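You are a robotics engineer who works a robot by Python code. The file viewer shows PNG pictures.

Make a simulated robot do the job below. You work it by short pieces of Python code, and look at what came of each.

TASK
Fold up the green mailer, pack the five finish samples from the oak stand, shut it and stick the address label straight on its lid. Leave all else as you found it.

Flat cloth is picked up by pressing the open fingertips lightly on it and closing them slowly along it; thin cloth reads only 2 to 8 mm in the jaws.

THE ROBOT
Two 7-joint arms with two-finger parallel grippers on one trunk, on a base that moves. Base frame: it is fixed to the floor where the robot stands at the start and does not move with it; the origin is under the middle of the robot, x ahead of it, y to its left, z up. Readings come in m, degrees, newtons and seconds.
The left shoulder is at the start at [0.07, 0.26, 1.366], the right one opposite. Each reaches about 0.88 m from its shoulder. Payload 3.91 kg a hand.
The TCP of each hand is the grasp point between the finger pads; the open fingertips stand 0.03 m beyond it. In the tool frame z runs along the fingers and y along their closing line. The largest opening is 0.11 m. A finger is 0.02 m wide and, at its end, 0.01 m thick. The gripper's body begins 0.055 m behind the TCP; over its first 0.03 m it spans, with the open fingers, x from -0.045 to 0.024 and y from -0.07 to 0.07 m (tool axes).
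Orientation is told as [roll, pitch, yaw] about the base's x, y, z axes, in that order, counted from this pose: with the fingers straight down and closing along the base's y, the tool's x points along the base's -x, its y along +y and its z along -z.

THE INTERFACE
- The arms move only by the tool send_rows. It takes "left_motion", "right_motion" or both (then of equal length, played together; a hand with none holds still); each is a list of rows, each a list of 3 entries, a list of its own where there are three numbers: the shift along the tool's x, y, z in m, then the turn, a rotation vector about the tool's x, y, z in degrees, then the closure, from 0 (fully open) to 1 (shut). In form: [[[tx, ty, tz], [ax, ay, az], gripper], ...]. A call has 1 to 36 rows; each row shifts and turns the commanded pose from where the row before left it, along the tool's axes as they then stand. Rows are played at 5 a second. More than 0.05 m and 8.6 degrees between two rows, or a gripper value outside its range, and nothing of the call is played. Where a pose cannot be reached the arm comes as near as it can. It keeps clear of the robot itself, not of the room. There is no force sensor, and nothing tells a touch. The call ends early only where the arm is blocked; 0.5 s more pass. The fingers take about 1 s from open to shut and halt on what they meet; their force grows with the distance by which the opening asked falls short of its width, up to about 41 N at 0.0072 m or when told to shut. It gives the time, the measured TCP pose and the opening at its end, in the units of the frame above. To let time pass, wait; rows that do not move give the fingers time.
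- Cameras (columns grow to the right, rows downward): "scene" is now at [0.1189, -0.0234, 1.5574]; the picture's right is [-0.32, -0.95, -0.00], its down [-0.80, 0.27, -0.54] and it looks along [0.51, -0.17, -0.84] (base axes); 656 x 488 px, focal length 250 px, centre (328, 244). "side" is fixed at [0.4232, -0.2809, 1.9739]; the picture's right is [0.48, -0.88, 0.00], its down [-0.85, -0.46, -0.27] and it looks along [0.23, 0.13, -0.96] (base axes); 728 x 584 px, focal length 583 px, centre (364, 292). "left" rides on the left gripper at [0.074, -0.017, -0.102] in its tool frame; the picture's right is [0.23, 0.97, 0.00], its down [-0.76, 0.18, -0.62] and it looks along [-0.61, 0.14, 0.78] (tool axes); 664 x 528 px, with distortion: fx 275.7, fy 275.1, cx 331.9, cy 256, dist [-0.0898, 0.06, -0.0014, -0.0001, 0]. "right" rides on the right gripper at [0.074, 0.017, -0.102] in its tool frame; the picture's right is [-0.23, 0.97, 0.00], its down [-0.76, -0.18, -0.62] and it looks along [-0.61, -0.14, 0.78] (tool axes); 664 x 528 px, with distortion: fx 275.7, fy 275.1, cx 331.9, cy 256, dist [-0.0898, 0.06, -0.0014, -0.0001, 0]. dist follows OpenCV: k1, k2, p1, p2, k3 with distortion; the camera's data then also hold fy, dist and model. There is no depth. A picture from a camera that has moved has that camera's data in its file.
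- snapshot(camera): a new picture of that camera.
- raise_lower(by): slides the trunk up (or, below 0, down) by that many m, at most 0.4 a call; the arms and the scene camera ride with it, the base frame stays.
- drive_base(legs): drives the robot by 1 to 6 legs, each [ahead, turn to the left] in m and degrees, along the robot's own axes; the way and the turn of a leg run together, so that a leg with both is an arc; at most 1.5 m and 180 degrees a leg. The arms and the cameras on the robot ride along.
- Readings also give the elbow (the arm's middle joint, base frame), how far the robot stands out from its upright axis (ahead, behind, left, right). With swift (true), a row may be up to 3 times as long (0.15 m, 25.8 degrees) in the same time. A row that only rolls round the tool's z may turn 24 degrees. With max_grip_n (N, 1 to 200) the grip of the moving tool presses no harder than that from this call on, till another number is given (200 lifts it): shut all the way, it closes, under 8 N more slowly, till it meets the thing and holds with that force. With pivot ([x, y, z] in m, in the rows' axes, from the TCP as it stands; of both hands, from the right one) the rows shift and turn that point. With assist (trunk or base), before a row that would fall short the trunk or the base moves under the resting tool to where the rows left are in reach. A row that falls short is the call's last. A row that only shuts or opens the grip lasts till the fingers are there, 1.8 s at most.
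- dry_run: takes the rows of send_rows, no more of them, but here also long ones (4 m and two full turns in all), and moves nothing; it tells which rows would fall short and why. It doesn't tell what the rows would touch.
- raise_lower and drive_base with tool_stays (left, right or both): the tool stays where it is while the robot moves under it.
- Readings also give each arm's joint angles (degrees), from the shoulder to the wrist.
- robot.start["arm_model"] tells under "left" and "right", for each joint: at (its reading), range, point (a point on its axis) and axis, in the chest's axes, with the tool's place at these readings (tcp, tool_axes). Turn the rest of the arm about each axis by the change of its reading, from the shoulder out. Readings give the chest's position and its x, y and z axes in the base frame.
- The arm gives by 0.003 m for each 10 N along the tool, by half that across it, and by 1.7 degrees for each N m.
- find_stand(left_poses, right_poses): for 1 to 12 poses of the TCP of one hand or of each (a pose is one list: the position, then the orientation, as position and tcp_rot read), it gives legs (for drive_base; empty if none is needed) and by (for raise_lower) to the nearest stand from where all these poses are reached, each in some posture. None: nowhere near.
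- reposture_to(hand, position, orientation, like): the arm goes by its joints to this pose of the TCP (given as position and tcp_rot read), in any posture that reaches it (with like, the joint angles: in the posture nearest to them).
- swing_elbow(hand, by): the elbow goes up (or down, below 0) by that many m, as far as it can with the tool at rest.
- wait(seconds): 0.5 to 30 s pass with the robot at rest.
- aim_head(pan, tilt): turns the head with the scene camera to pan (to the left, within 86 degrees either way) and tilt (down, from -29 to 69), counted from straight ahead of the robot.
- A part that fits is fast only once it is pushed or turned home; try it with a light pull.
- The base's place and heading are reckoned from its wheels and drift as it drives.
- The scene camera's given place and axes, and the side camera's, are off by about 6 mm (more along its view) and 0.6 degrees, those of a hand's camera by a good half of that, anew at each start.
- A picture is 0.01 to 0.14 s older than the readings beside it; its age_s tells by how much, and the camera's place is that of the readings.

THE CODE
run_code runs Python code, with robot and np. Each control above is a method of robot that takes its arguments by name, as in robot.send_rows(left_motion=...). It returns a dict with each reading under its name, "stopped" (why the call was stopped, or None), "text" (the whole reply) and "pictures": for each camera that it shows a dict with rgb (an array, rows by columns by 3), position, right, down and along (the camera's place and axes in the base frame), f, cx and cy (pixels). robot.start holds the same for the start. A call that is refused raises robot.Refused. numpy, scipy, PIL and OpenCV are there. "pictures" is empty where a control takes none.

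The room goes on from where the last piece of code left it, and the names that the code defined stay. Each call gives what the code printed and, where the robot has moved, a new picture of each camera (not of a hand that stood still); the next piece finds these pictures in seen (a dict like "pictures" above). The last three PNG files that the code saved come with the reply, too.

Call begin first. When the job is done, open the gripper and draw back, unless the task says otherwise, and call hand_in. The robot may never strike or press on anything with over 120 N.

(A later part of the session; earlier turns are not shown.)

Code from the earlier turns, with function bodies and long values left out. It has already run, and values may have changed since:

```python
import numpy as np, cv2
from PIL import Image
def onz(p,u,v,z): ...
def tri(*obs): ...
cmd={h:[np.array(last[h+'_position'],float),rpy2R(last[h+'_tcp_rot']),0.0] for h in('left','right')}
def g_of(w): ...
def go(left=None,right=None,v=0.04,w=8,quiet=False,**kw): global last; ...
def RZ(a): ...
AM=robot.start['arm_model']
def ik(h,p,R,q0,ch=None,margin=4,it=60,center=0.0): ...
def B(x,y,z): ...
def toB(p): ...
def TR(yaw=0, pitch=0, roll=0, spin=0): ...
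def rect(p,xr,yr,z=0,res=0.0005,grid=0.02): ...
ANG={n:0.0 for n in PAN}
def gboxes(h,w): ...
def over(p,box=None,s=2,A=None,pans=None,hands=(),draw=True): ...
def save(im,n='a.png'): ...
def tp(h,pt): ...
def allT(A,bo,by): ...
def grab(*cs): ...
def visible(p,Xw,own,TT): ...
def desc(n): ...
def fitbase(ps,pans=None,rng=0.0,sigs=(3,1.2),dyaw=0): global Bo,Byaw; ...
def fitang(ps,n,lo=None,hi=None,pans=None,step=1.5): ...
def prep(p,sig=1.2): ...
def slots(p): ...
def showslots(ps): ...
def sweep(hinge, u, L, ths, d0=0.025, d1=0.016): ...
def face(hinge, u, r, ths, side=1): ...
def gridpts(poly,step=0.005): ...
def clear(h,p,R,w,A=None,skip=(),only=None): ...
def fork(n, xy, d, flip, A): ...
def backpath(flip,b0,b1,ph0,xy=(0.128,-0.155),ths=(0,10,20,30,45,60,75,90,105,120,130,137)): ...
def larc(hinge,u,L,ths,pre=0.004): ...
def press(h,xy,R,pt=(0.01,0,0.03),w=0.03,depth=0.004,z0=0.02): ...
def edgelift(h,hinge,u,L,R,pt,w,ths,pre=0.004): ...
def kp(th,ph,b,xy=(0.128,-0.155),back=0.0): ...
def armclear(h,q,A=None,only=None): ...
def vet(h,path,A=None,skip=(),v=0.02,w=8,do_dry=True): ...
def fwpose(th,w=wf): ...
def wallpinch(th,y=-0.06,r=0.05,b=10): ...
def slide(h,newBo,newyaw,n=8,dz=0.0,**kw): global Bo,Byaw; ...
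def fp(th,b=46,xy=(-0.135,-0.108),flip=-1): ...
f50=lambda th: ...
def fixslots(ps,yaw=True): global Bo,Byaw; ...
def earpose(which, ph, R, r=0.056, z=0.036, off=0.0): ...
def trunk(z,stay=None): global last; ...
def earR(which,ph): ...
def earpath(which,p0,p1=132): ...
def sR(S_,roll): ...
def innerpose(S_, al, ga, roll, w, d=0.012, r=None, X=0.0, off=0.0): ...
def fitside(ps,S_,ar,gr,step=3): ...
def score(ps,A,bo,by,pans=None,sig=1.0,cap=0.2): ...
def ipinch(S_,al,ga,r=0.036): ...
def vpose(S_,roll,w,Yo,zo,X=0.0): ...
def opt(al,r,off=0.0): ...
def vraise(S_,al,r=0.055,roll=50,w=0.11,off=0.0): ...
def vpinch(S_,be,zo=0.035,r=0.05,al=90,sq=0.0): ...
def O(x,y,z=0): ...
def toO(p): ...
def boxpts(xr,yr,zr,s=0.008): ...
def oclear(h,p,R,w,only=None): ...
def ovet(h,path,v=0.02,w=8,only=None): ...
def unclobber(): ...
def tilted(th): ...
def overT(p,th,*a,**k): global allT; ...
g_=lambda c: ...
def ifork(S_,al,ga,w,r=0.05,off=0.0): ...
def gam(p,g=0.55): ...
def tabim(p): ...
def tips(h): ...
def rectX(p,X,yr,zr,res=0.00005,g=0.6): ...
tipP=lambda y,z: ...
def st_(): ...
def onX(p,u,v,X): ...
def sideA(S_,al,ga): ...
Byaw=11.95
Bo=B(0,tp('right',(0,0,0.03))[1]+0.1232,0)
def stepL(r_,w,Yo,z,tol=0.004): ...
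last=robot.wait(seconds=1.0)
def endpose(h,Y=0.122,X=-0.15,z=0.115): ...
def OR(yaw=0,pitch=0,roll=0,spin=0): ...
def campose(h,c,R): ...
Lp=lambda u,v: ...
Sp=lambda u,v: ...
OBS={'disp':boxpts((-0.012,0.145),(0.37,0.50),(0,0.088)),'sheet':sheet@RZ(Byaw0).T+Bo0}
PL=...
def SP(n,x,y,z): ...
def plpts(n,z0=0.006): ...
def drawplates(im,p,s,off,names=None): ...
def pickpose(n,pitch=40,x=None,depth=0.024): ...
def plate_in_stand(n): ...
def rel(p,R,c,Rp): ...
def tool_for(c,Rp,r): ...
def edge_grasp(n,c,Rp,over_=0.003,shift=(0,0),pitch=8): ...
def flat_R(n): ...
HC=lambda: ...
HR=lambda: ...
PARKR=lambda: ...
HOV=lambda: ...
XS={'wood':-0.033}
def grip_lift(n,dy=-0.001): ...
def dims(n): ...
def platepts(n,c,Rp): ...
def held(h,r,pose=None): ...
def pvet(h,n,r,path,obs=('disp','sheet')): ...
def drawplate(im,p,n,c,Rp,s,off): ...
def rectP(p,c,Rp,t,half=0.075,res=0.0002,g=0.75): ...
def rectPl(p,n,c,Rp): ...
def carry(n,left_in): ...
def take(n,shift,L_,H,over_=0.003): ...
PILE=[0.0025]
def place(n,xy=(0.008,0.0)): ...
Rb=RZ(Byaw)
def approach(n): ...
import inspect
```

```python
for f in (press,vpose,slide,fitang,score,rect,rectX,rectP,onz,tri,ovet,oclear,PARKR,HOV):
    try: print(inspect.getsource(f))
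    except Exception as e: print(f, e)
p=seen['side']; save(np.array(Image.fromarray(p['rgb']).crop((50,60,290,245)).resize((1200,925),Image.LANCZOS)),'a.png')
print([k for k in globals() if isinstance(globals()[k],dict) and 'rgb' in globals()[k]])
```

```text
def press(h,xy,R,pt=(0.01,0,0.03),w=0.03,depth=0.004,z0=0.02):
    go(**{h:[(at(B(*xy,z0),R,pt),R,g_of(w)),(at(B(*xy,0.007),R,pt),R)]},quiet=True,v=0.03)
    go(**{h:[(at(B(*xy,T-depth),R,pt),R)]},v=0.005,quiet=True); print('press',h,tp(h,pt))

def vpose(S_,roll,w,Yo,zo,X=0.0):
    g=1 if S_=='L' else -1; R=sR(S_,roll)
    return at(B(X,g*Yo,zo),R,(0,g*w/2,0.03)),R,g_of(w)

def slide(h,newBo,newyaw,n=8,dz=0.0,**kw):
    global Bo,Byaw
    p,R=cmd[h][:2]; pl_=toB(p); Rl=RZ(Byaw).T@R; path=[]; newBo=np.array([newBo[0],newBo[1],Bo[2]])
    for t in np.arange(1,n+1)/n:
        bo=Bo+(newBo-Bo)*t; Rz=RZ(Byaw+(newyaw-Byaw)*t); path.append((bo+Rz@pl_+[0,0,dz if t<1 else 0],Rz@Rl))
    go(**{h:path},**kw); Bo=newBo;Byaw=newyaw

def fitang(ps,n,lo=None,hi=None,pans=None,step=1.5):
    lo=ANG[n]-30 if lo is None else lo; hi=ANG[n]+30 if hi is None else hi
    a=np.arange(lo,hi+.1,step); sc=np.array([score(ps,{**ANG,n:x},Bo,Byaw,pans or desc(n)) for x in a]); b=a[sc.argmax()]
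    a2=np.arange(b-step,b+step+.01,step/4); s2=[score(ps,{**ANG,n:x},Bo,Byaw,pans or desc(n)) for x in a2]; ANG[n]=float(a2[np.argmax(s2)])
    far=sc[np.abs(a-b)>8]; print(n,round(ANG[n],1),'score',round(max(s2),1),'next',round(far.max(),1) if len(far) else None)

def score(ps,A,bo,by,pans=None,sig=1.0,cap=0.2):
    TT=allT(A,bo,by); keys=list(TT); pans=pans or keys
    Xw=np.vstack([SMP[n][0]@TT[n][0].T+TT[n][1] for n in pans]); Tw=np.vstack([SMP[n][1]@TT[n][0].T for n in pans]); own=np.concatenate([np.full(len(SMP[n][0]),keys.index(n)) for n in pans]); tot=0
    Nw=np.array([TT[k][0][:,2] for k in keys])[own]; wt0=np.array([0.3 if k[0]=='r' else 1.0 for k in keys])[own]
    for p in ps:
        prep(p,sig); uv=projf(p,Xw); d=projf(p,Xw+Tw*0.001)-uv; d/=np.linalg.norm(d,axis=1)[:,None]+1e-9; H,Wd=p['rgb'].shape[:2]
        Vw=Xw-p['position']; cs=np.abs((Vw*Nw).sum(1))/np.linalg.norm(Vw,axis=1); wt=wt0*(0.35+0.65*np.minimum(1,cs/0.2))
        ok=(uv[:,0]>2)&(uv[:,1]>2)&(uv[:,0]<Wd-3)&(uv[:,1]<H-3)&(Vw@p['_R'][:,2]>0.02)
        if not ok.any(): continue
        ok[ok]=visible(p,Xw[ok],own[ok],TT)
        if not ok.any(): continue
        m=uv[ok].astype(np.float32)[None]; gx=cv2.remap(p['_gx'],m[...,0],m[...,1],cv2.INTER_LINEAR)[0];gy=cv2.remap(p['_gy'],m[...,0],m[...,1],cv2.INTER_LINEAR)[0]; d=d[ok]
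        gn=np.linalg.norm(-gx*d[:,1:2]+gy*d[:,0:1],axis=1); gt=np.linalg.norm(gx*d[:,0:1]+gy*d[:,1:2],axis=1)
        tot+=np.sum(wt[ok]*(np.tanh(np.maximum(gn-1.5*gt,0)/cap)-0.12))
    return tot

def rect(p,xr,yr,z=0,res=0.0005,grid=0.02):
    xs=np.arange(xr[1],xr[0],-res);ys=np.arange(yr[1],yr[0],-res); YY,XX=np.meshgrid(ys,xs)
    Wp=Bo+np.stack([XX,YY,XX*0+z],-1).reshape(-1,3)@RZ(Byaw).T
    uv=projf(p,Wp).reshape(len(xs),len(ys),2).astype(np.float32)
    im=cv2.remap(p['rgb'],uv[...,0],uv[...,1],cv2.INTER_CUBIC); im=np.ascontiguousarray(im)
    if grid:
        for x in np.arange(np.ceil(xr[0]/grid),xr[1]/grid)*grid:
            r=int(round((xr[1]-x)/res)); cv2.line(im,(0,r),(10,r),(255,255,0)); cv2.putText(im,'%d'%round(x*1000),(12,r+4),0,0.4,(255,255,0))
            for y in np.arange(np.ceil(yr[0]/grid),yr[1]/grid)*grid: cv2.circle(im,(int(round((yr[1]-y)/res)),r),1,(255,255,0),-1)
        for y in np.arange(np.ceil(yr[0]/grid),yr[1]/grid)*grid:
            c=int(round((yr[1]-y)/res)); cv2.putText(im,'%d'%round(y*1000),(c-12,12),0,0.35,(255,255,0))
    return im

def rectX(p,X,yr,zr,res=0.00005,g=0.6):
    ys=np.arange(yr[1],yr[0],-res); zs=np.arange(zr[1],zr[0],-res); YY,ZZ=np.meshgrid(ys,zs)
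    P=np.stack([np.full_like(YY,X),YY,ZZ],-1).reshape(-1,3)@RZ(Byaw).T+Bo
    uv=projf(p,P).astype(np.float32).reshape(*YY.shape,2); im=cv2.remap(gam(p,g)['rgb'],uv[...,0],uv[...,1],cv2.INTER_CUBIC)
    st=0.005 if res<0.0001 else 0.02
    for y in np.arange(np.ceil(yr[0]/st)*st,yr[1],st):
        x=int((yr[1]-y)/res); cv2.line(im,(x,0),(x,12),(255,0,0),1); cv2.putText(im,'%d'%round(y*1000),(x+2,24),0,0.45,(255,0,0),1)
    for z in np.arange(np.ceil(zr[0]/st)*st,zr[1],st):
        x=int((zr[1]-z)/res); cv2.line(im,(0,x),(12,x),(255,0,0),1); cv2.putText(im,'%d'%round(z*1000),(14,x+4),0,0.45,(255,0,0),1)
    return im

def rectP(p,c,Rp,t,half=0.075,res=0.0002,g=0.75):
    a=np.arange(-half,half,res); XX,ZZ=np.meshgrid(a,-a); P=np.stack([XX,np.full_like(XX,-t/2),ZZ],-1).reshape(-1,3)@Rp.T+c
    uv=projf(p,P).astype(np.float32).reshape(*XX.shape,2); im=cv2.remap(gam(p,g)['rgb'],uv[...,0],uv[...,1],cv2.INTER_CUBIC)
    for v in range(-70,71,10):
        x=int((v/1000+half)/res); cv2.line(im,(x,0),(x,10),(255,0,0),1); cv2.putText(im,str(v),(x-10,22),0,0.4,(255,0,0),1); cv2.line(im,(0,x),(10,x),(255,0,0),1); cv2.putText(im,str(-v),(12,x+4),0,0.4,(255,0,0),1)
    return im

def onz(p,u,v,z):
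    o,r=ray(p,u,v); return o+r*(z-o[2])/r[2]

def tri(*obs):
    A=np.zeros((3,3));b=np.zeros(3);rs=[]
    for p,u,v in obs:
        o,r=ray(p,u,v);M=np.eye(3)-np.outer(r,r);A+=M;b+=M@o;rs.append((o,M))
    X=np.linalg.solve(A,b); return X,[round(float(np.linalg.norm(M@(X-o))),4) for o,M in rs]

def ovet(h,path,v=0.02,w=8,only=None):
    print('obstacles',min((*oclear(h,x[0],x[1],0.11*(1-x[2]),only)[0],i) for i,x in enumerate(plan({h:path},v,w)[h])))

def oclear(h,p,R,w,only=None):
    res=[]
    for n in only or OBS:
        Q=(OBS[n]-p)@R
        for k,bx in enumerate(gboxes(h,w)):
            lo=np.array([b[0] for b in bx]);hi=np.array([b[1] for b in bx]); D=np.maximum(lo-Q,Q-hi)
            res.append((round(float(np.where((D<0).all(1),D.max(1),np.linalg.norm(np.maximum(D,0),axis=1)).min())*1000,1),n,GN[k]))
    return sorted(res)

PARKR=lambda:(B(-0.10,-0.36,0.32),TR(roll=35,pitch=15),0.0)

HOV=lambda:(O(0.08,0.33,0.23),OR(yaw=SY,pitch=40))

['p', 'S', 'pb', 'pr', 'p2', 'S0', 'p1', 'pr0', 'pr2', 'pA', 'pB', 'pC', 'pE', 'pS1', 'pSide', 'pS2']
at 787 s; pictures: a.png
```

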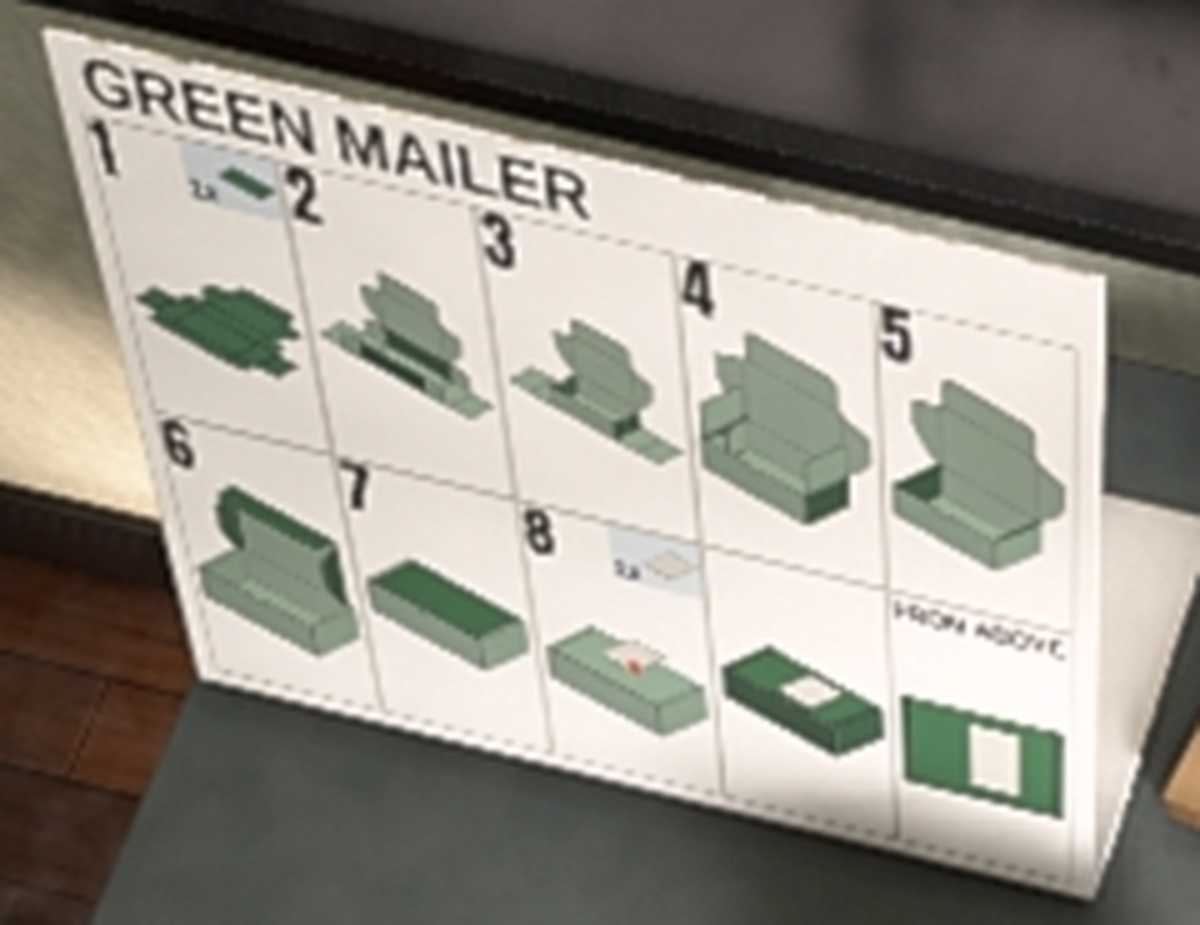

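```python
def flapfork(S_,f,tilt,flip,xy=(0.272,0.164),A0=None):
    g=1 if S_=='L' else -1; A={**(A0 or ANG),'d'+S_:f}; a=np.radians(tilt)
    return fork('d'+S_,(xy[0],g*xy[1]),(-np.cos(a),-g*np.sin(a)),flip,A),A
def chain(h,poses,q0,skip=(),w=0.003):
    q=np.array(q0,float); worst=0; cl=[];ac=[]; qs=[]
    for i,((p,R),A) in enumerate(poses):
        q,e=ik(h,p,R,q,it=40,center=4); worst=max(worst,e); qs.append(q)
        cl.append((*clear(h,p,R,w,A,skip)[0],i)); ac.append((*armclear(h,q,A)[0],i))
    rg=np.array(AM[h]['range']); qs=np.array(qs); m=np.minimum(qs-rg[:,0],rg[:,1]-qs).min(0)
    return round(worst,4),min(cl),min(ac),np.round(qs[0]),np.round(qs[-1]),np.round(m)
print(AM['left']['range'],AM['right']['range'], toB(last['chest position']))
for S_,h in(('L','left'),('R','right')):
    for tilt in(20,30,40):
        for flip in(1,-1):
            P=[flapfork(S_,f,tilt,flip) for f in np.arange(0,131,10)]
            print(S_,tilt,flip,'x@90',np.round(RZ(Byaw).T@P[9][0][1][:,0],2),chain(h,P,last[h+'_joint angles'],skip=('d'+S_,)))
```

```text
[[-66.0, 170.0], [-23.0, 147.0], [-147.0, 147.0], [2.0, 144.0], [-84.0, 84.0], [-115.0, 115.0], [-172.0, 172.0]] [[-66.0, 170.0], [-23.0, 147.0], [-147.0, 147.0], [2.0, 144.0], [-84.0, 84.0], [-115.0, 115.0], [-172.0, 172.0]] [-0.5264  0.0678  0.5704]
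L 20 1 x@90 [ 0.94 -0.    0.34] (np.float64(0.0912), (0.6, 'tuck', 'body', 13), (8, 'tuck', 'j5', 13), array([  36.,  -19.,   16.,   81.,  -10., -111.,   98.]), array([  56.,  -19.,  -46.,   34.,   80., -111.,  168.]), array([92.,  4., 83., 32.,  4.,  4.,  4.]))
L 20 -1 x@90 [-0.94  0.   -0.34] (np.float64(0.0749), (0.6, 'tuck', 'body', 13), (1, 'tuck', 'j6', 13), array([  90.,   20., -112.,   76.,  -51.,   15.,   61.]), array([ 67., -19., -54.,  24., -80., -71., 168.]), array([80.,  4., 35., 22.,  4., 44.,  4.]))
L 30 1 x@90 [ 0.87 -0.    0.5 ] (np.float64(0.2063), (11.6, 'tuck', 'body', 13), (71, 'tuck', 'j6', 11), array([ 69.,   2.,  -4.,   6., -80., -57., 168.]), array([ 25., -19., -37.,  81.,  80., -64., 168.]), array([89.,  4., 66.,  4.,  4.,  4.,  4.]))
L 30 -1 x@90 [-0.87  0.   -0.5 ] (np.float64(0.0763), (11.6, 'tuck', 'body', 13), (59, 'tuck', 'j5', 12), array([  86.,   26., -109.,   77.,  -44.,   18.,   58.]), array([  39.,   -4.,  -51.,   86.,   -8., -111.,   94.]), array([84., 19., 38., 39.,  4.,  4.,  4.]))
L 40 1 x@90 [ 0.77 -0.    0.64] (np.float64(0.2081), (22.7, 'tuck', 'body', 13), (93, 'dL', 'j6', 13), array([ 71.,   5., -56.,   6., -80.,  10., 168.]), array([ 20., -19., -41.,  84.,  80., -51., 168.]), array([82.,  4., 61.,  4.,  4.,  4.,  4.]))
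L 40 -1 x@90 [-0.77  0.   -0.64] (np.float64(0.0603), (22.7, 'tuck', 'body', 13), (87, 'tuck', 'j6', 13), array([  82.,   30., -107.,   76.,  -36.,   24.,   55.]), array([  42.,   -1.,  -61.,   86.,  -14., -111.,  106.]), array([88., 22., 40., 34.,  4.,  4.,  4.]))
R 20 1 x@90 [-0.94 -0.   -0.34] (np.float64(0.0807), (1.2, 'tuck', 'body', 13), (22, 'tuck', 'j6', 13), array([  87.,   30., -107.,   71.,  -58.,   18.,   44.]), array([ 68.,  19., -75.,  80., -80., -36., 168.]), array([83., 42., 40., 40.,  4., 79.,  4.]))
R 20 -1 x@90 [0.94 0.   0.34] (np.float64(0.0967), (1.2, 'tuck', 'body', 13), (21, 'tuck', 'j6', 13), array([ 77.,   8., -86.,   6., -80.,  21., 168.]), array([  41.,    2.,  -45.,   78.,   80., -111.,  168.]), array([89., 10., 61.,  4.,  4.,  4.,  4.]))
R 30 1 x@90 [-0.87 -0.   -0.5 ] (np.float64(0.0828), (11.7, 'tuck', 'body', 13), (67, 'tuck', 'j5', 13), array([  84.,   34., -105.,   70.,  -53.,   26.,   40.]), array([ 49.,  17., -58.,  91., -80., -74., 168.]), array([86., 40., 42., 34.,  4., 41.,  4.]))
R 30 -1 x@90 [0.87 0.   0.5 ] (np.float64(0.1201), (11.7, 'tuck', 'body', 13), (31, 'tuck', 'j6', 13), array([  77.,    9., -106.,    6.,  -80.,   52.,  168.]), array([  41.,    5.,  -50.,   81.,   80., -111.,  168.]), array([85., 12., 41.,  4.,  4.,  4.,  4.]))
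R 40 1 x@90 [-0.77 -0.   -0.64] (np.float64(0.0636), (22.7, 'tuck', 'body', 13), (89, 'tuck', 'j6', 13), array([  81.,   36., -103.,   66.,  -47.,   34.,   37.]), array([  40.,   13.,  -61.,  100.,    0., -111.,   90.]), array([89., 36., 44., 29.,  4.,  4.,  4.]))
R 40 -1 x@90 [0.77 0.   0.64] (np.float64(0.2422), (22.7, 'tuck', 'body', 13), (121, 'dR', 'j6', 2), array([  76.,   10., -110.,    6.,  -80.,   64.,  168.]), array([  76.,  -19.,  143.,  107.,  -80., -109.,  155.]), array([93.,  4.,  4.,  4.,  4.,  4.,  4.]))
at 787 s; pictures: none, as the robot has not moved
```

```python
def tipC(w=0.0,r=0.0015):
    return np.array([[x,y,0.03] for x in(-0.01,0.01) for y in(-(w/2+0.009),w/2+0.009)])
def poke(n,xy,R,A,side=-1,gap=0.0,w=0.0):
    # closed fingertips touch panel n at flat point xy, on its outer (side=-1) or inner face
    Rp,t=allT(A,Bo,Byaw)[n]; nv=Rp[:,2]*side; X=Rp@np.array([xy[0],xy[1],0.00125])+t+nv*(0.00125+gap)
    C=tipC(w)@R.T; c=R@np.array([0,0,0.03]); d=(C-c)@nv
    wt=np.exp(-(d-d.min())/0.003); s=(C*wt[:,None]).sum(0)/wt.sum(); s=s+nv*((C@nv).min()-s@nv)
    return X-s,R
def hsamp(h,p,R,w):
    out=[]
    for bx in gboxes(h,w):
        g=[np.linspace(b[0],b[1],max(2,int((b[1]-b[0])/0.012)+1)) for b in bx]
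        out.append(np.stack(np.meshgrid(*g),-1).reshape(-1,3))
    return np.vstack(out)@R.T+p
def hh(L,Rr,wl=0.02,wr=0.02):
    Q=(hsamp('left',L[0],L[1],wl)-Rr[0])@Rr[1]; best=9
    for bx in gboxes('right',wr):
        lo=np.array([b[0] for b in bx]);hi=np.array([b[1] for b in bx]); best=min(best,np.linalg.norm(np.maximum(np.maximum(lo-Q,Q-hi),0),axis=1).min())
    return round(best*1000)
def flapR(S_,f,tilt=45,y0=-20,y1=25,spin=0):
    g=1 if S_=='L' else -1; yw=y0+(y1-y0)*np.clip(f/130,0,1)
    return TR(yaw=g*yw,roll=-g*tilt,spin=g*spin)
def flappush(S_,f,r=0.055,s=0.262,gap=0,**k):
    g=1 if S_=='L' else -1; A={**ANG,'d'+S_:f}
    return poke('d'+S_,(s,g*(0.1145+r)),flapR(S_,f,**k),A,gap=gap),A
def tuckfork(h,t,tilt,flip,Y=0.0,x=0.345,lid=None):
    g=1 if h=='left' else -1; A={**ANG,'tuck':t}; a=np.radians(tilt)
    if lid is not None: A['lid']=lid
    return fork('tuck',(x,g*Y),(-np.cos(a),-g*np.sin(a)),flip,A),A
for S_,h in(('L','left'),('R','right')):
    for tilt in(35,50):
        for spin in(0,-45,-90):
            P=[flappush(S_,f,tilt=tilt,spin=spin) for f in np.arange(0,131,10)]
            print(S_,tilt,spin,'cam',np.round(RZ(Byaw).T@P[9][0][1][:,0],1),chain(h,P,last[h+'_joint angles'],skip=('d'+S_,),w=0)[:6],min(clear(h,*x[0],0,x[1],only=['d'+S_])[0] for x in P))
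for h in('left','right'):
    for tilt in(30,45,60):
        for flip in(1,-1):
            P=[tuckfork(h,t,tilt,flip,Y=0.03 if tilt<40 else 0.07) for t in np.arange(0,101,10)]
            print(h,tilt,flip,'cam0',np.round(RZ(Byaw).T@P[0][0][1][:,0],1),chain(h,P,last[h+'_joint angles'],skip=('tuck',)))
```

```text
L 35 0 cam [-1.  -0.2  0. ] (np.float64(0.0), (28.1, 'tuck', 'body', 13), (87, 'tuck', 'j6', 13), array([  83.,   16., -112.,   51.,  -52.,   42.,  116.]), array([ 52.,  23., -59.,  95., -67., -29., 163.]), array([87., 39., 35., 49., 17., 73.,  9.])) (0.0, 'dL', 'tip-')
L 35 -45 cam [-0.8  0.4 -0.4] (np.float64(0.0), (31.3, 'tuck', 'block', 13), (86, 'tuck', 'j6', 13), array([  85.,   16., -116.,   53.,  -47.,   44.,   77.]), array([ 62.,  26., -76.,  96., -55., -22., 123.]), array([85., 39., 31., 48., 29., 71., 49.])) (-0.1, 'dL', 'fing-')
L 35 -90 cam [-0.2  0.8 -0.6] (np.float64(0.0), (27.6, 'tuck', 'body', 13), (87, 'tuck', 'j6', 13), array([  85.,   16., -119.,   54.,  -44.,   44.,   33.]), array([ 66.,  27., -83.,  97., -51., -20.,  81.]), array([85., 39., 28., 47., 30., 71., 91.])) (-0.4, 'dL', 'fing-')
L 50 0 cam [-1.  -0.2  0. ] (np.float64(0.0), (37.5, 'lid', 'tip-', 8), (113, 'tuck', 'j6', 13), array([  79.,   15., -116.,   40.,  -42.,   62.,  116.]), array([ 36.,  24., -43.,  97., -56., -26., 142.]), array([91., 38., 31., 38., 28., 53., 30.])) (0.1, 'dL', 'tip-')
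L 50 -45 cam [-0.8  0.3 -0.5] (np.float64(0.0), (35.4, 'lid', 'tip+', 13), (113, 'tuck', 'j6', 13), array([  80.,   16., -119.,   43.,  -35.,   62.,   78.]), array([ 47.,  31., -64.,  98., -42., -20., 105.]), array([90., 39., 28., 41., 34., 53., 67.])) (0.1, 'dL', 'tip-')
L 50 -90 cam [-0.1  0.6 -0.8] (np.float64(0.0), (39.4, 'lid', 'tip+', 7), (113, 'tuck', 'j6', 13), array([  80.,   17., -121.,   45.,  -31.,   62.,   36.]), array([ 50.,  32., -70.,  99., -38., -19.,  62.]), array([ 90.,  40.,  26.,  43.,  36.,  53., 110.])) (0.0, 'dL', 'tip+')
R 35 0 cam [-1.   0.2  0. ] (np.float64(0.0), (28.1, 'tuck', 'body', 13), (87, 'tuck', 'j6', 13), array([  84.,   17., -123.,   35.,  -58.,   59.,   98.]), array([ 55.,  38., -63.,  97., -62., -15., 155.]), array([86., 40., 24., 33., 22., 56., 17.])) (0.0, 'dR', 'tip+')
R 35 -45 cam [-0.8 -0.4 -0.4] (np.float64(0.0), (31.3, 'tuck', 'block', 13), (86, 'tuck', 'j6', 13), array([  85.,   17., -123.,   38.,  -56.,   58.,   56.]), array([ 63.,  40., -78.,  97., -52., -10., 113.]), array([85., 40., 24., 36., 24., 57., 59.])) (-0.1, 'dR', 'fing+')
R 35 -90 cam [-0.2 -0.8 -0.6] (np.float64(0.0), (27.6, 'tuck', 'body', 13), (87, 'tuck', 'j6', 13), array([  85.,   18., -125.,   40.,  -52.,   58.,   14.]), array([ 65.,  40., -82.,  98., -50., -10.,  70.]), array([ 85.,  41.,  22.,  38.,  25.,  57., 102.])) (-0.4, 'dR', 'fing+')
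R 50 0 cam [-1.   0.2  0. ] (np.float64(0.0), (37.5, 'lid', 'tip+', 8), (113, 'tuck', 'j6', 13), array([  78.,   16., -134.,   26.,  -27.,   83.,  119.]), array([ 40.,  40., -48.,  97., -53.,  -9., 140.]), array([91., 39., 13., 24., 27., 32., 32.])) (0.0, 'dR', 'tip+')
R 50 -45 cam [-0.8 -0.3 -0.5] (np.float64(0.0), (35.5, 'lid', 'tip-', 13), (113, 'tuck', 'j6', 13), array([  79.,   17., -133.,   28.,  -26.,   82.,   75.]), array([ 49.,  44., -66.,  97., -41.,  -4., 100.]), array([90., 40., 14., 26., 31., 33., 72.])) (0.3, 'dR', 'tip+')
R 50 -90 cam [-0.1 -0.6 -0.8] (np.float64(0.0), (39.4, 'lid', 'tip-', 7), (113, 'tuck', 'j6', 13), array([  78.,   18., -134.,   28.,  -24.,   82.,   32.]), array([ 51.,  45., -70.,  98., -38.,  -4.,  57.]), array([ 90.,  41.,  13.,  26.,  32.,  33., 115.])) (0.1, 'dR', 'tip+')
left 30 1 cam0 [ 0.  -0.9  0.5] (np.float64(0.06), (12.1, 'tuck', 'block', 0), (55, 'tuck', 'j6', 2), array([  64.,  -19.,   40.,   29.,  -80., -104.,  168.]), array([ 12.,   8., -50.,  92.,  21.,   1.,  97.]), array([77.,  4., 97., 27.,  4., 11.,  4.]))
left 30 -1 cam0 [-0.   0.9 -0.5] (np.float64(0.0), (15.4, 'tuck', 'body', 0), (65, 'oL', 'j6', 10), array([  93.,   10., -109.,   74.,  -45.,   19.,   72.]), array([ 27.,  16., -79.,  89.,  47.,  -7., -68.]), array([ 77.,  33.,  38.,  34.,  35.,  58., 100.]))
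left 45 1 cam0 [ 0.  -0.7  0.7] (np.float64(0.147), (18.0, 'lid', 'tip+', 10), (33, 'dL', 'j6', 7), array([ 71.,  -4.,  20.,   6., -80., -68., 168.]), array([ 39.,  -2.,  12.,   6., -80.,  31.,  29.]), array([ 95.,  19., 100.,   4.,   4.,  47.,   4.]))
left 45 -1 cam0 [-0.   0.7 -0.7] (np.float64(0.0), (18.0, 'lid', 'tip-', 10), (95, 'oL', 'j6', 10), array([  87.,   24., -105.,   80.,  -33.,   22.,   66.]), array([ 29.,  28., -73.,  93.,  26.,   3., -59.]), array([ 83.,  47.,  42.,  35.,  48.,  86., 106.]))
left 60 1 cam0 [ 0.  -0.5  0.9] (np.float64(0.1046), (16.3, 'lid', 'tip+', 10), (29, 'dL', 'j6', 7), array([ 73.,   1., -62.,   6., -80.,  37., 168.]), array([ 47.,   3., -20.,   6., -80.,  45.,  45.]), array([95., 23., 74.,  4.,  4., 69.,  4.]))
left 60 -1 cam0 [-0.   0.5 -0.9] (np.float64(0.0), (16.3, 'lid', 'tip-', 10), (91, 'dL', 'j6', 10), array([  79.,   28., -102.,   79.,  -20.,   29.,   63.]), array([ 35.,  31., -72.,  89.,  11.,  16., -53.]), array([ 91.,  51.,  45.,  44.,  61.,  86., 109.]))
right 30 1 cam0 [-0.  -0.9 -0.5] (np.float64(0.0), (15.4, 'tuck', 'body', 0), (65, 'oR', 'j6', 10), array([  90.,   23., -101.,   77.,  -54.,   20.,   58.]), array([ 24.,  31., -71.,  97.,  37.,   0., -61.]), array([ 80.,  46.,  46.,  28.,  30.,  72., 111.]))
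right 30 -1 cam0 [0.  0.9 0.5] (np.float64(0.1781), (12.1, 'tuck', 'block', 0), (-51, 'oR', 'j6', 10), array([ 73.,  -3.,  30.,   6., -80., -93., 168.]), array([ 36., -12., 130.,   6., -80., -72.,  -4.]), array([95., 11., 17.,  4.,  4., 22.,  4.]))
right 45 1 cam0 [-0.  -0.7 -0.7] (np.float64(0.0), (18.1, 'lid', 'tip+', 10), (95, 'oR', 'j6', 10), array([ 84.,  34., -98.,  77., -45.,  30.,  50.]), array([ 27.,  40., -67.,  93.,  21.,  15., -51.]), array([ 86.,  57.,  49.,  36.,  39.,  85., 121.]))
right 45 -1 cam0 [0.  0.7 0.7] (np.float64(0.1335), (18.1, 'lid', 'tip-', 10), (41, 'dR', 'j6', 7), array([  80.,    2., -121.,    6.,  -80.,   82.,  168.]), array([ 46.,  11., -30.,   6., -80.,  67.,  46.]), array([90., 25., 26.,  4.,  4., 33.,  4.]))
right 60 1 cam0 [-0.  -0.5 -0.9] (np.float64(0.0), (16.3, 'lid', 'tip+', 10), (91, 'dR', 'j6', 10), array([ 78.,  37., -96.,  73., -33.,  41.,  49.]), array([ 35.,  42., -68.,  86.,   8.,  30., -48.]), array([ 92.,  60.,  51.,  47.,  51.,  74., 123.]))
right 60 -1 cam0 [0.  0.5 0.9] (np.float64(0.0926), (16.3, 'lid', 'tip-', 10), (47, 'dR', 'j6', 7), array([  76.,    5., -117.,    6.,  -80.,   91.,  168.]), array([ 53.,  12., -58.,   6., -80.,  80.,  55.]), array([93., 28., 30.,  4.,  4., 24.,  4.]))
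at 787 s; pictures: none, as the robot has not moved
```

```python
(pT_,RT_),_=tuckfork('right',0,32,1,Y=0.035)
Rr=[(B(-0.05,-0.06,0.26),TR(roll=15,pitch=10,spin=-20),g_of(0.04)),(B(-0.02,-0.10,0.39),TR(roll=30,pitch=5,spin=-60)),(pT_-RT_[:,2]*0.075,RT_,g_of(0.04))]
(pL,RL_),_=flappush('L',0,spin=-55,gap=0.012)
L=[(B(-0.06,0.27,0.26),flapR('L',60,spin=-55),1.0),(B(0.02,0.30,0.28),flapR('L',0,spin=-55))]
print(np.round(RZ(Byaw).T@RT_,2)); print(np.round(RZ(Byaw).T@Rr[1][1],2))
ok=vet('right',Rr),vet('left',L); ovet('left',L); print(ok)
```

```text
[[-0.   -1.   -0.  ]
 [-0.85  0.    0.53]
 [-0.53  0.   -0.85]]
[[-0.54  0.84  0.08]
 [ 0.75  0.43  0.5 ]
 [ 0.39  0.32 -0.86]]
right n 32 ik 0.1166 [  98.   30. -102.   80.  -56.   27.   58.] clear (13.4, 'tuck', 'tip-', 27) arm (71, 'tuck', 'j6', 0)
right hand would fall short: row 2, 3, 4, 5, 6, 7, 8, 9, 10 (row 2: joint 5, 7 at its end (1 is at the shoulder); short by 0.018 m and 4.0 degrees; another posture of the arm reaches the last pose; with assist the robot looks for a place from which the rows are in reach)
left n 11 ik 0.0 [  88.   43. -106.   80.  -55.   43.   62.] clear (117.8, 'dL', 'tip+', 10) arm (251, 'dL', 'j6', 7)
every row is in reach
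obstacles (185.0, 'disp', 'body', 5)
(False, True)
at 787 s; pictures: scene, side
```

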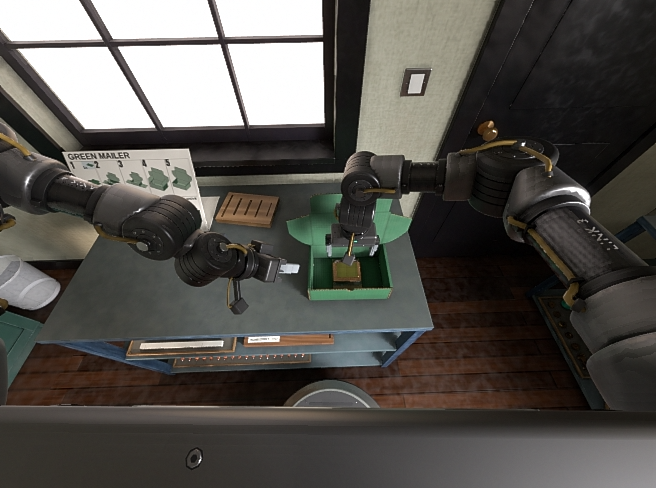

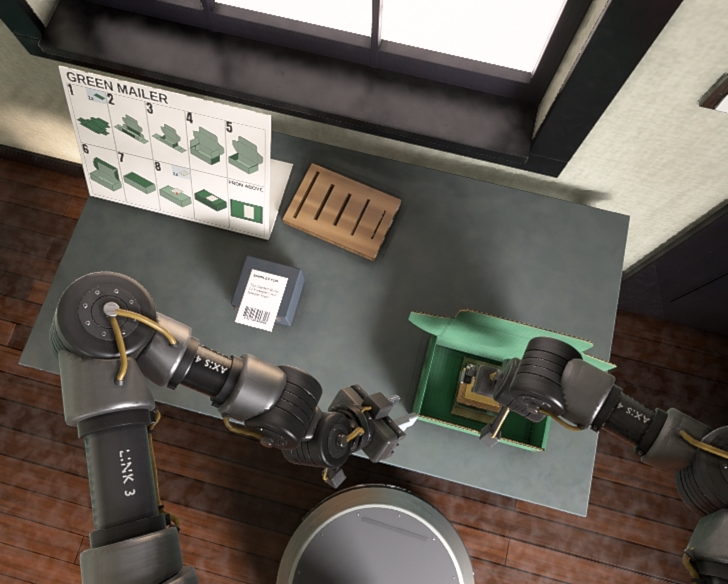

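```python
Rr=[(B(-0.05,-0.06,0.26),TR(roll=15,pitch=10,spin=20),g_of(0.04)),(B(-0.02,-0.10,0.39),TR(roll=30,pitch=5,spin=60)),(pT_-RT_[:,2]*0.085,RT_,g_of(0.04))]
assert vet('right',Rr) and vet('left',L)
go(left=L,right=Rr,v=0.04)
pr,pl,psd,psc=grab('right','left','side','scene')
ps=[pr,pl,psd]
fitbase([pr,pl],['F','oL','oR','K','iL','iR'],0,(2,1))
for n in('lid','tuck','dL','dR'): fitang([pr,pl],n,ANG[n]-12,ANG[n]+12)
save(np.hstack([over(gam(pr,0.8),(60,0,600,330),1.6,hands=('right',)),over(gam(pl,0.8),(60,0,600,330),1.6,hands=('left',))]),'a.png')
```

```text
right n 19 ik 0.0 [  98.   30. -102.   81.  -57.   28.   57.] clear (24.6, 'tuck', 'tip-', 17) arm (75, 'tuck', 'j6', 0)
every row is in reach
left n 11 ik 0.0 [  88.   43. -106.   80.  -55.   43.   62.] clear (117.8, 'dL', 'tip+', 10) arm (251, 'dL', 'j6', 7)
every row is in reach
left p [ 0.618  -0.1434  1.0461] rpy [-30.3 -35.2 -53.5] w 0.0001 err mm [-2.6 -1.9  5.8] deg 0.7 q [96.2, 41.2, -124.4, 83.1, -35.6, 48.1, 71.4]
right p [ 0.6648 -0.5423  1.1489] rpy [ 11.1 -28.5  70.6] w 0.0406 err mm [-0.1 -1.3 -1.4] deg 0.3 q [93.2, 42.2, -86.6, 111.7, -64.3, 10.3, 100.4]
base moved mm [-0.2 -0. ] deg -0.53 -> [ 0.6634 -0.4391  0.7603] 11.52
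lid 0.0 score 45.9 next -4.2
tuck -1.1 score 22.8 next 5.1
dL 3.4 score 37.3 next 0.5
dR -2.2 score 20.2 next 3.7
at 789 s; pictures: scene, right, left, side, a.png
```

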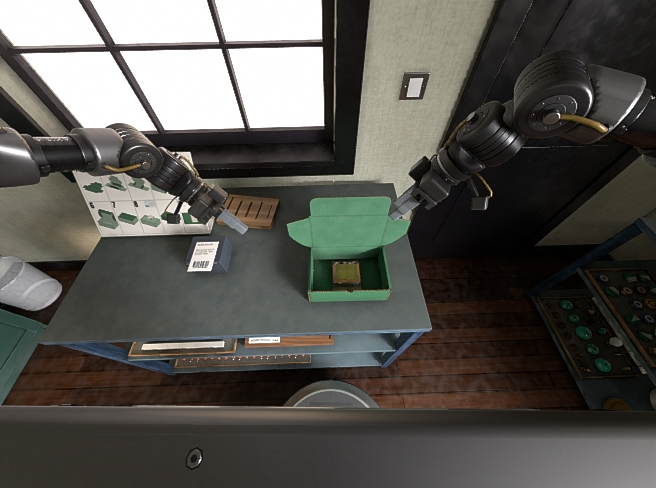

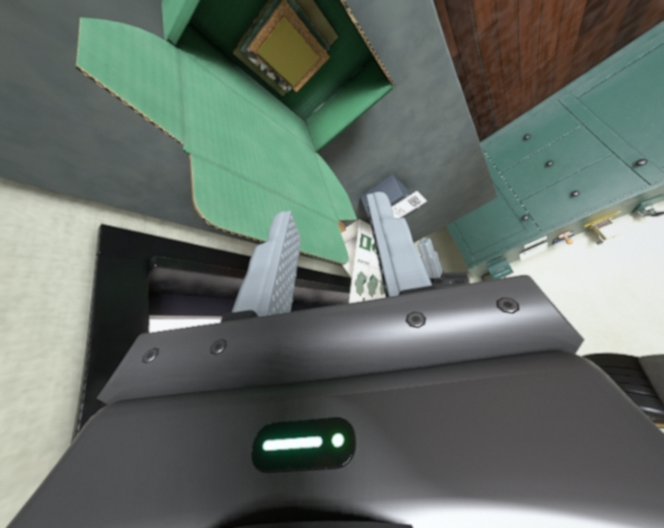

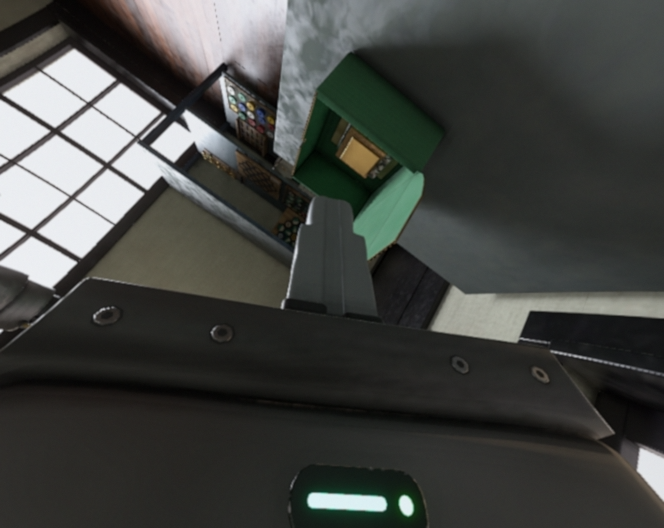

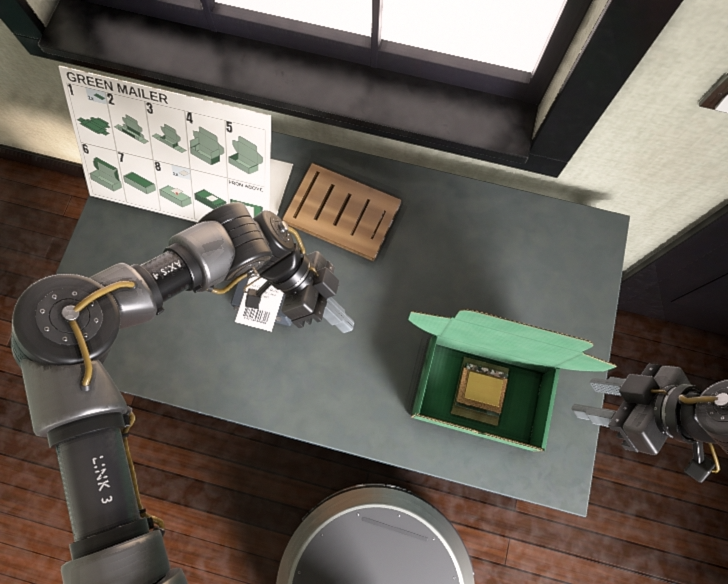

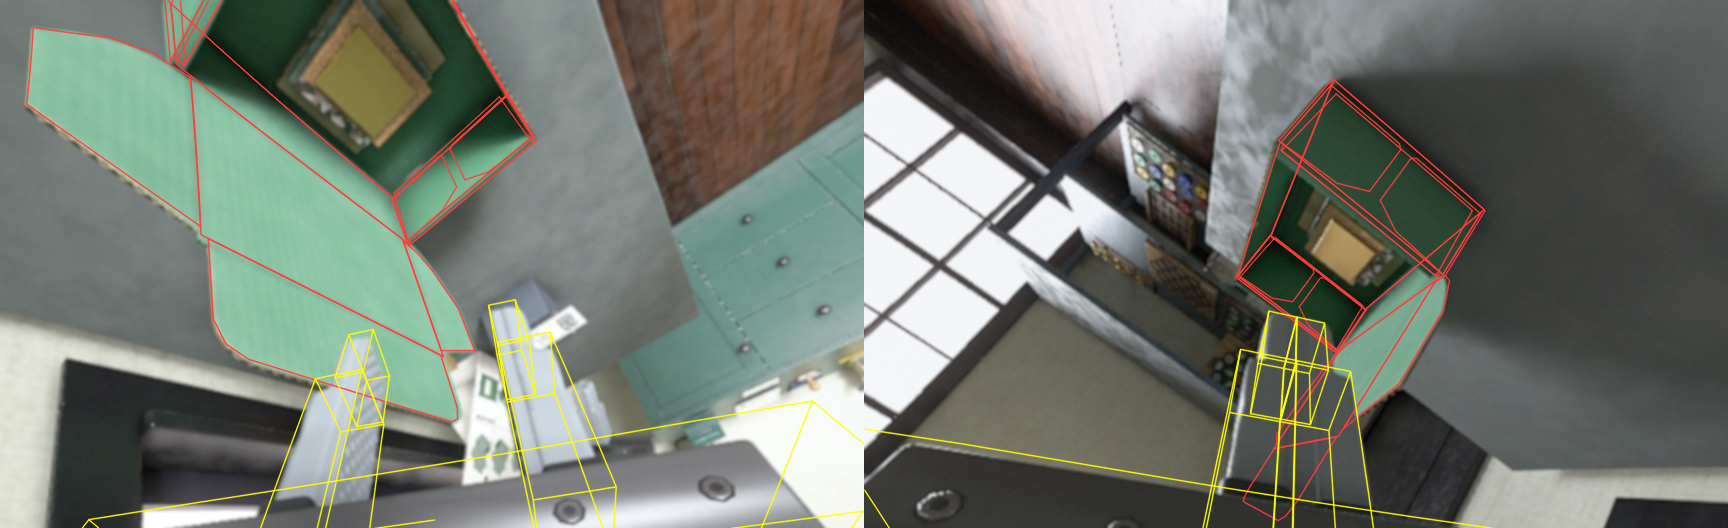

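```python
Byaw=12.0; ANG.update(lid=0,tuck=0,dL=0,dR=0)
(pT_,RT_),_=tuckfork('right',0,32,1,Y=0.035)
Rr=[(pT_-RT_[:,2]*0.10+[0,0,0.01],RT_,g_of(0.04)),(pT_-RT_[:,2]*0.07,RT_)]
assert vet('right',Rr); go(right=Rr,v=0.025)
pr=grab('right')
save(over(gam(pr,0.8),(100,0,560,330),2.4,hands=('right',)),'a.png')
```

```text
right n 8 ik 0.0 [  95.   29. -100.   80.  -57.   25.   56.] clear (20.8, 'tuck', 'tip+', 7) arm (158, 'tuck', 'j6', 7)
every row is in reach
right p [ 0.7618 -0.5075  1.1081] rpy [  0.5 -32.1 101.8] w 0.0406 err mm [ 0.5  0.8 -2. ] deg 0.4 q [91.9, 29.2, -94.5, 78.4, -61.8, 23.2, 53.6]
at 791 s; pictures: scene, right, side, a.png
```

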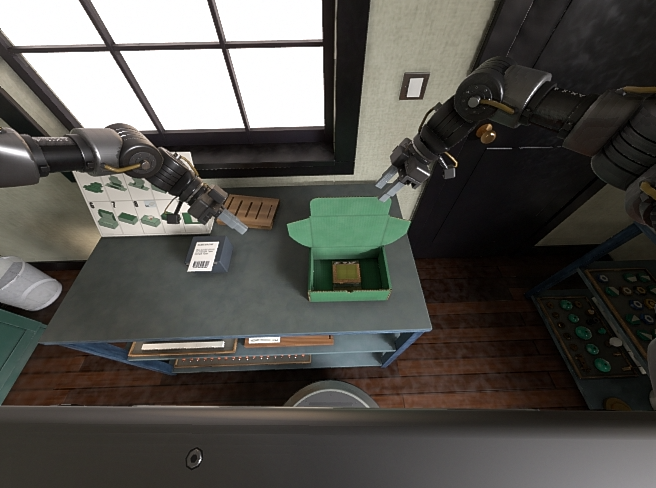

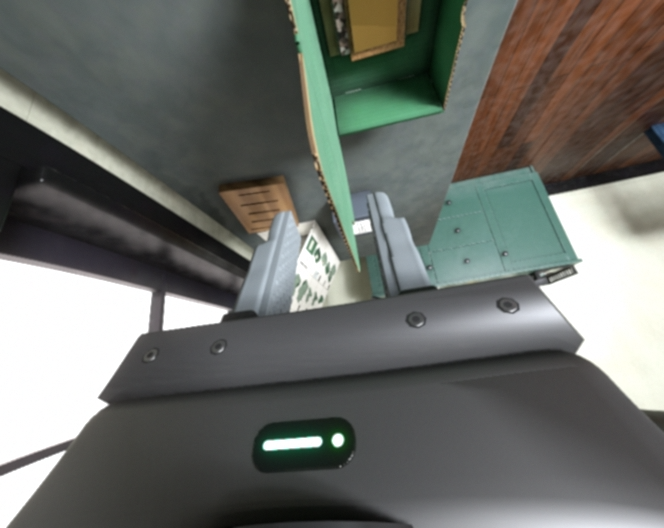

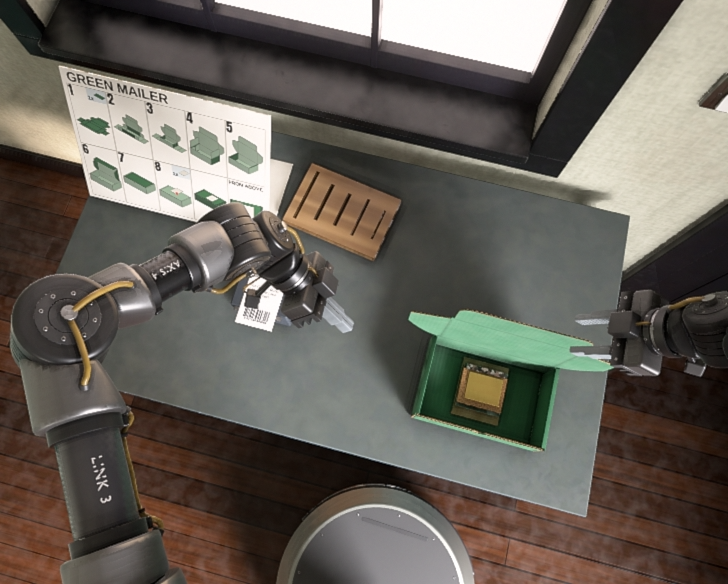

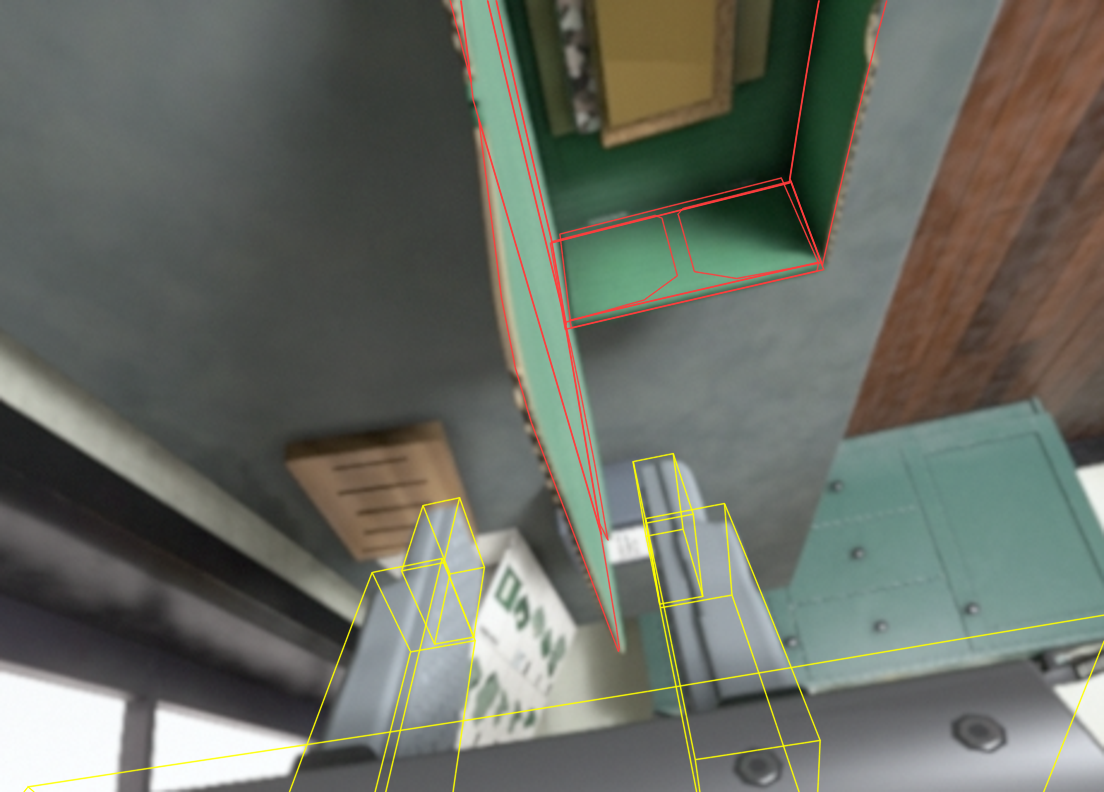

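```python
go(right=[(pT_,RT_)],v=0.015,quiet=True); go(right=[(None,None,1.0)],max_grip_n=200)
K_=dict(spin=-55)
(p0,R0_),_=flappush('L',0,gap=0.014,**K_)
L=[(p0-R0_[:,2]*0.06+Rb@[0.015,0,0],R0_),(p0,R0_)]
assert vet('left',L); print('hands',hh(L[-1],cmd['right']))
go(left=L,v=0.03,max_grip_n=200)
path=[flappush('L',f,**K_)[0] for f in np.arange(0,91,7.5)]
go(left=path,v=0.012)
ANG['dL']=90
pr,pl,psd=grab('right','left','side')
save(np.hstack([over(gam(pl,0.7),(100,0,560,330),1.8,hands=('left',)),over(psd,(380,270,640,480),594/210)]),'a.png')
```

```text
right p [ 0.752  -0.4728  1.0508] rpy [  0.1 -31.9 102. ] w 0.0022 err mm [-1.5 -0.8  0.1] deg 0.1 q [85.7, 24.8, -94.9, 76.1, -57.4, 18.0, 53.4]
left n 12 ik 0.0 [  80.   11. -120.   36.  -41.   62.   63.] clear (14.1, 'dL', 'tip-', 11) arm (134, 'dL', 'j6', 11)
every row is in reach
hands 196
left p [ 0.7365 -0.2373  0.9701] rpy [-30.2 -35.4 -53.5] w 0.0001 err mm [-1.5 -2.5  5.5] deg 0.5 q [83.1, 14.0, -124.6, 43.9, -31.1, 60.9, 73.1]
left p [ 0.652  -0.2914  0.9592] rpy [-30.1 -35.2 -22.2] w 0.0001 err mm [-2.7  0.1  4.4] deg 0.4 q [74.9, 35.6, -104.3, 95.7, -26.0, 2.8, 101.7]
at 799 s; pictures: scene, right, left, side, a.png
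```

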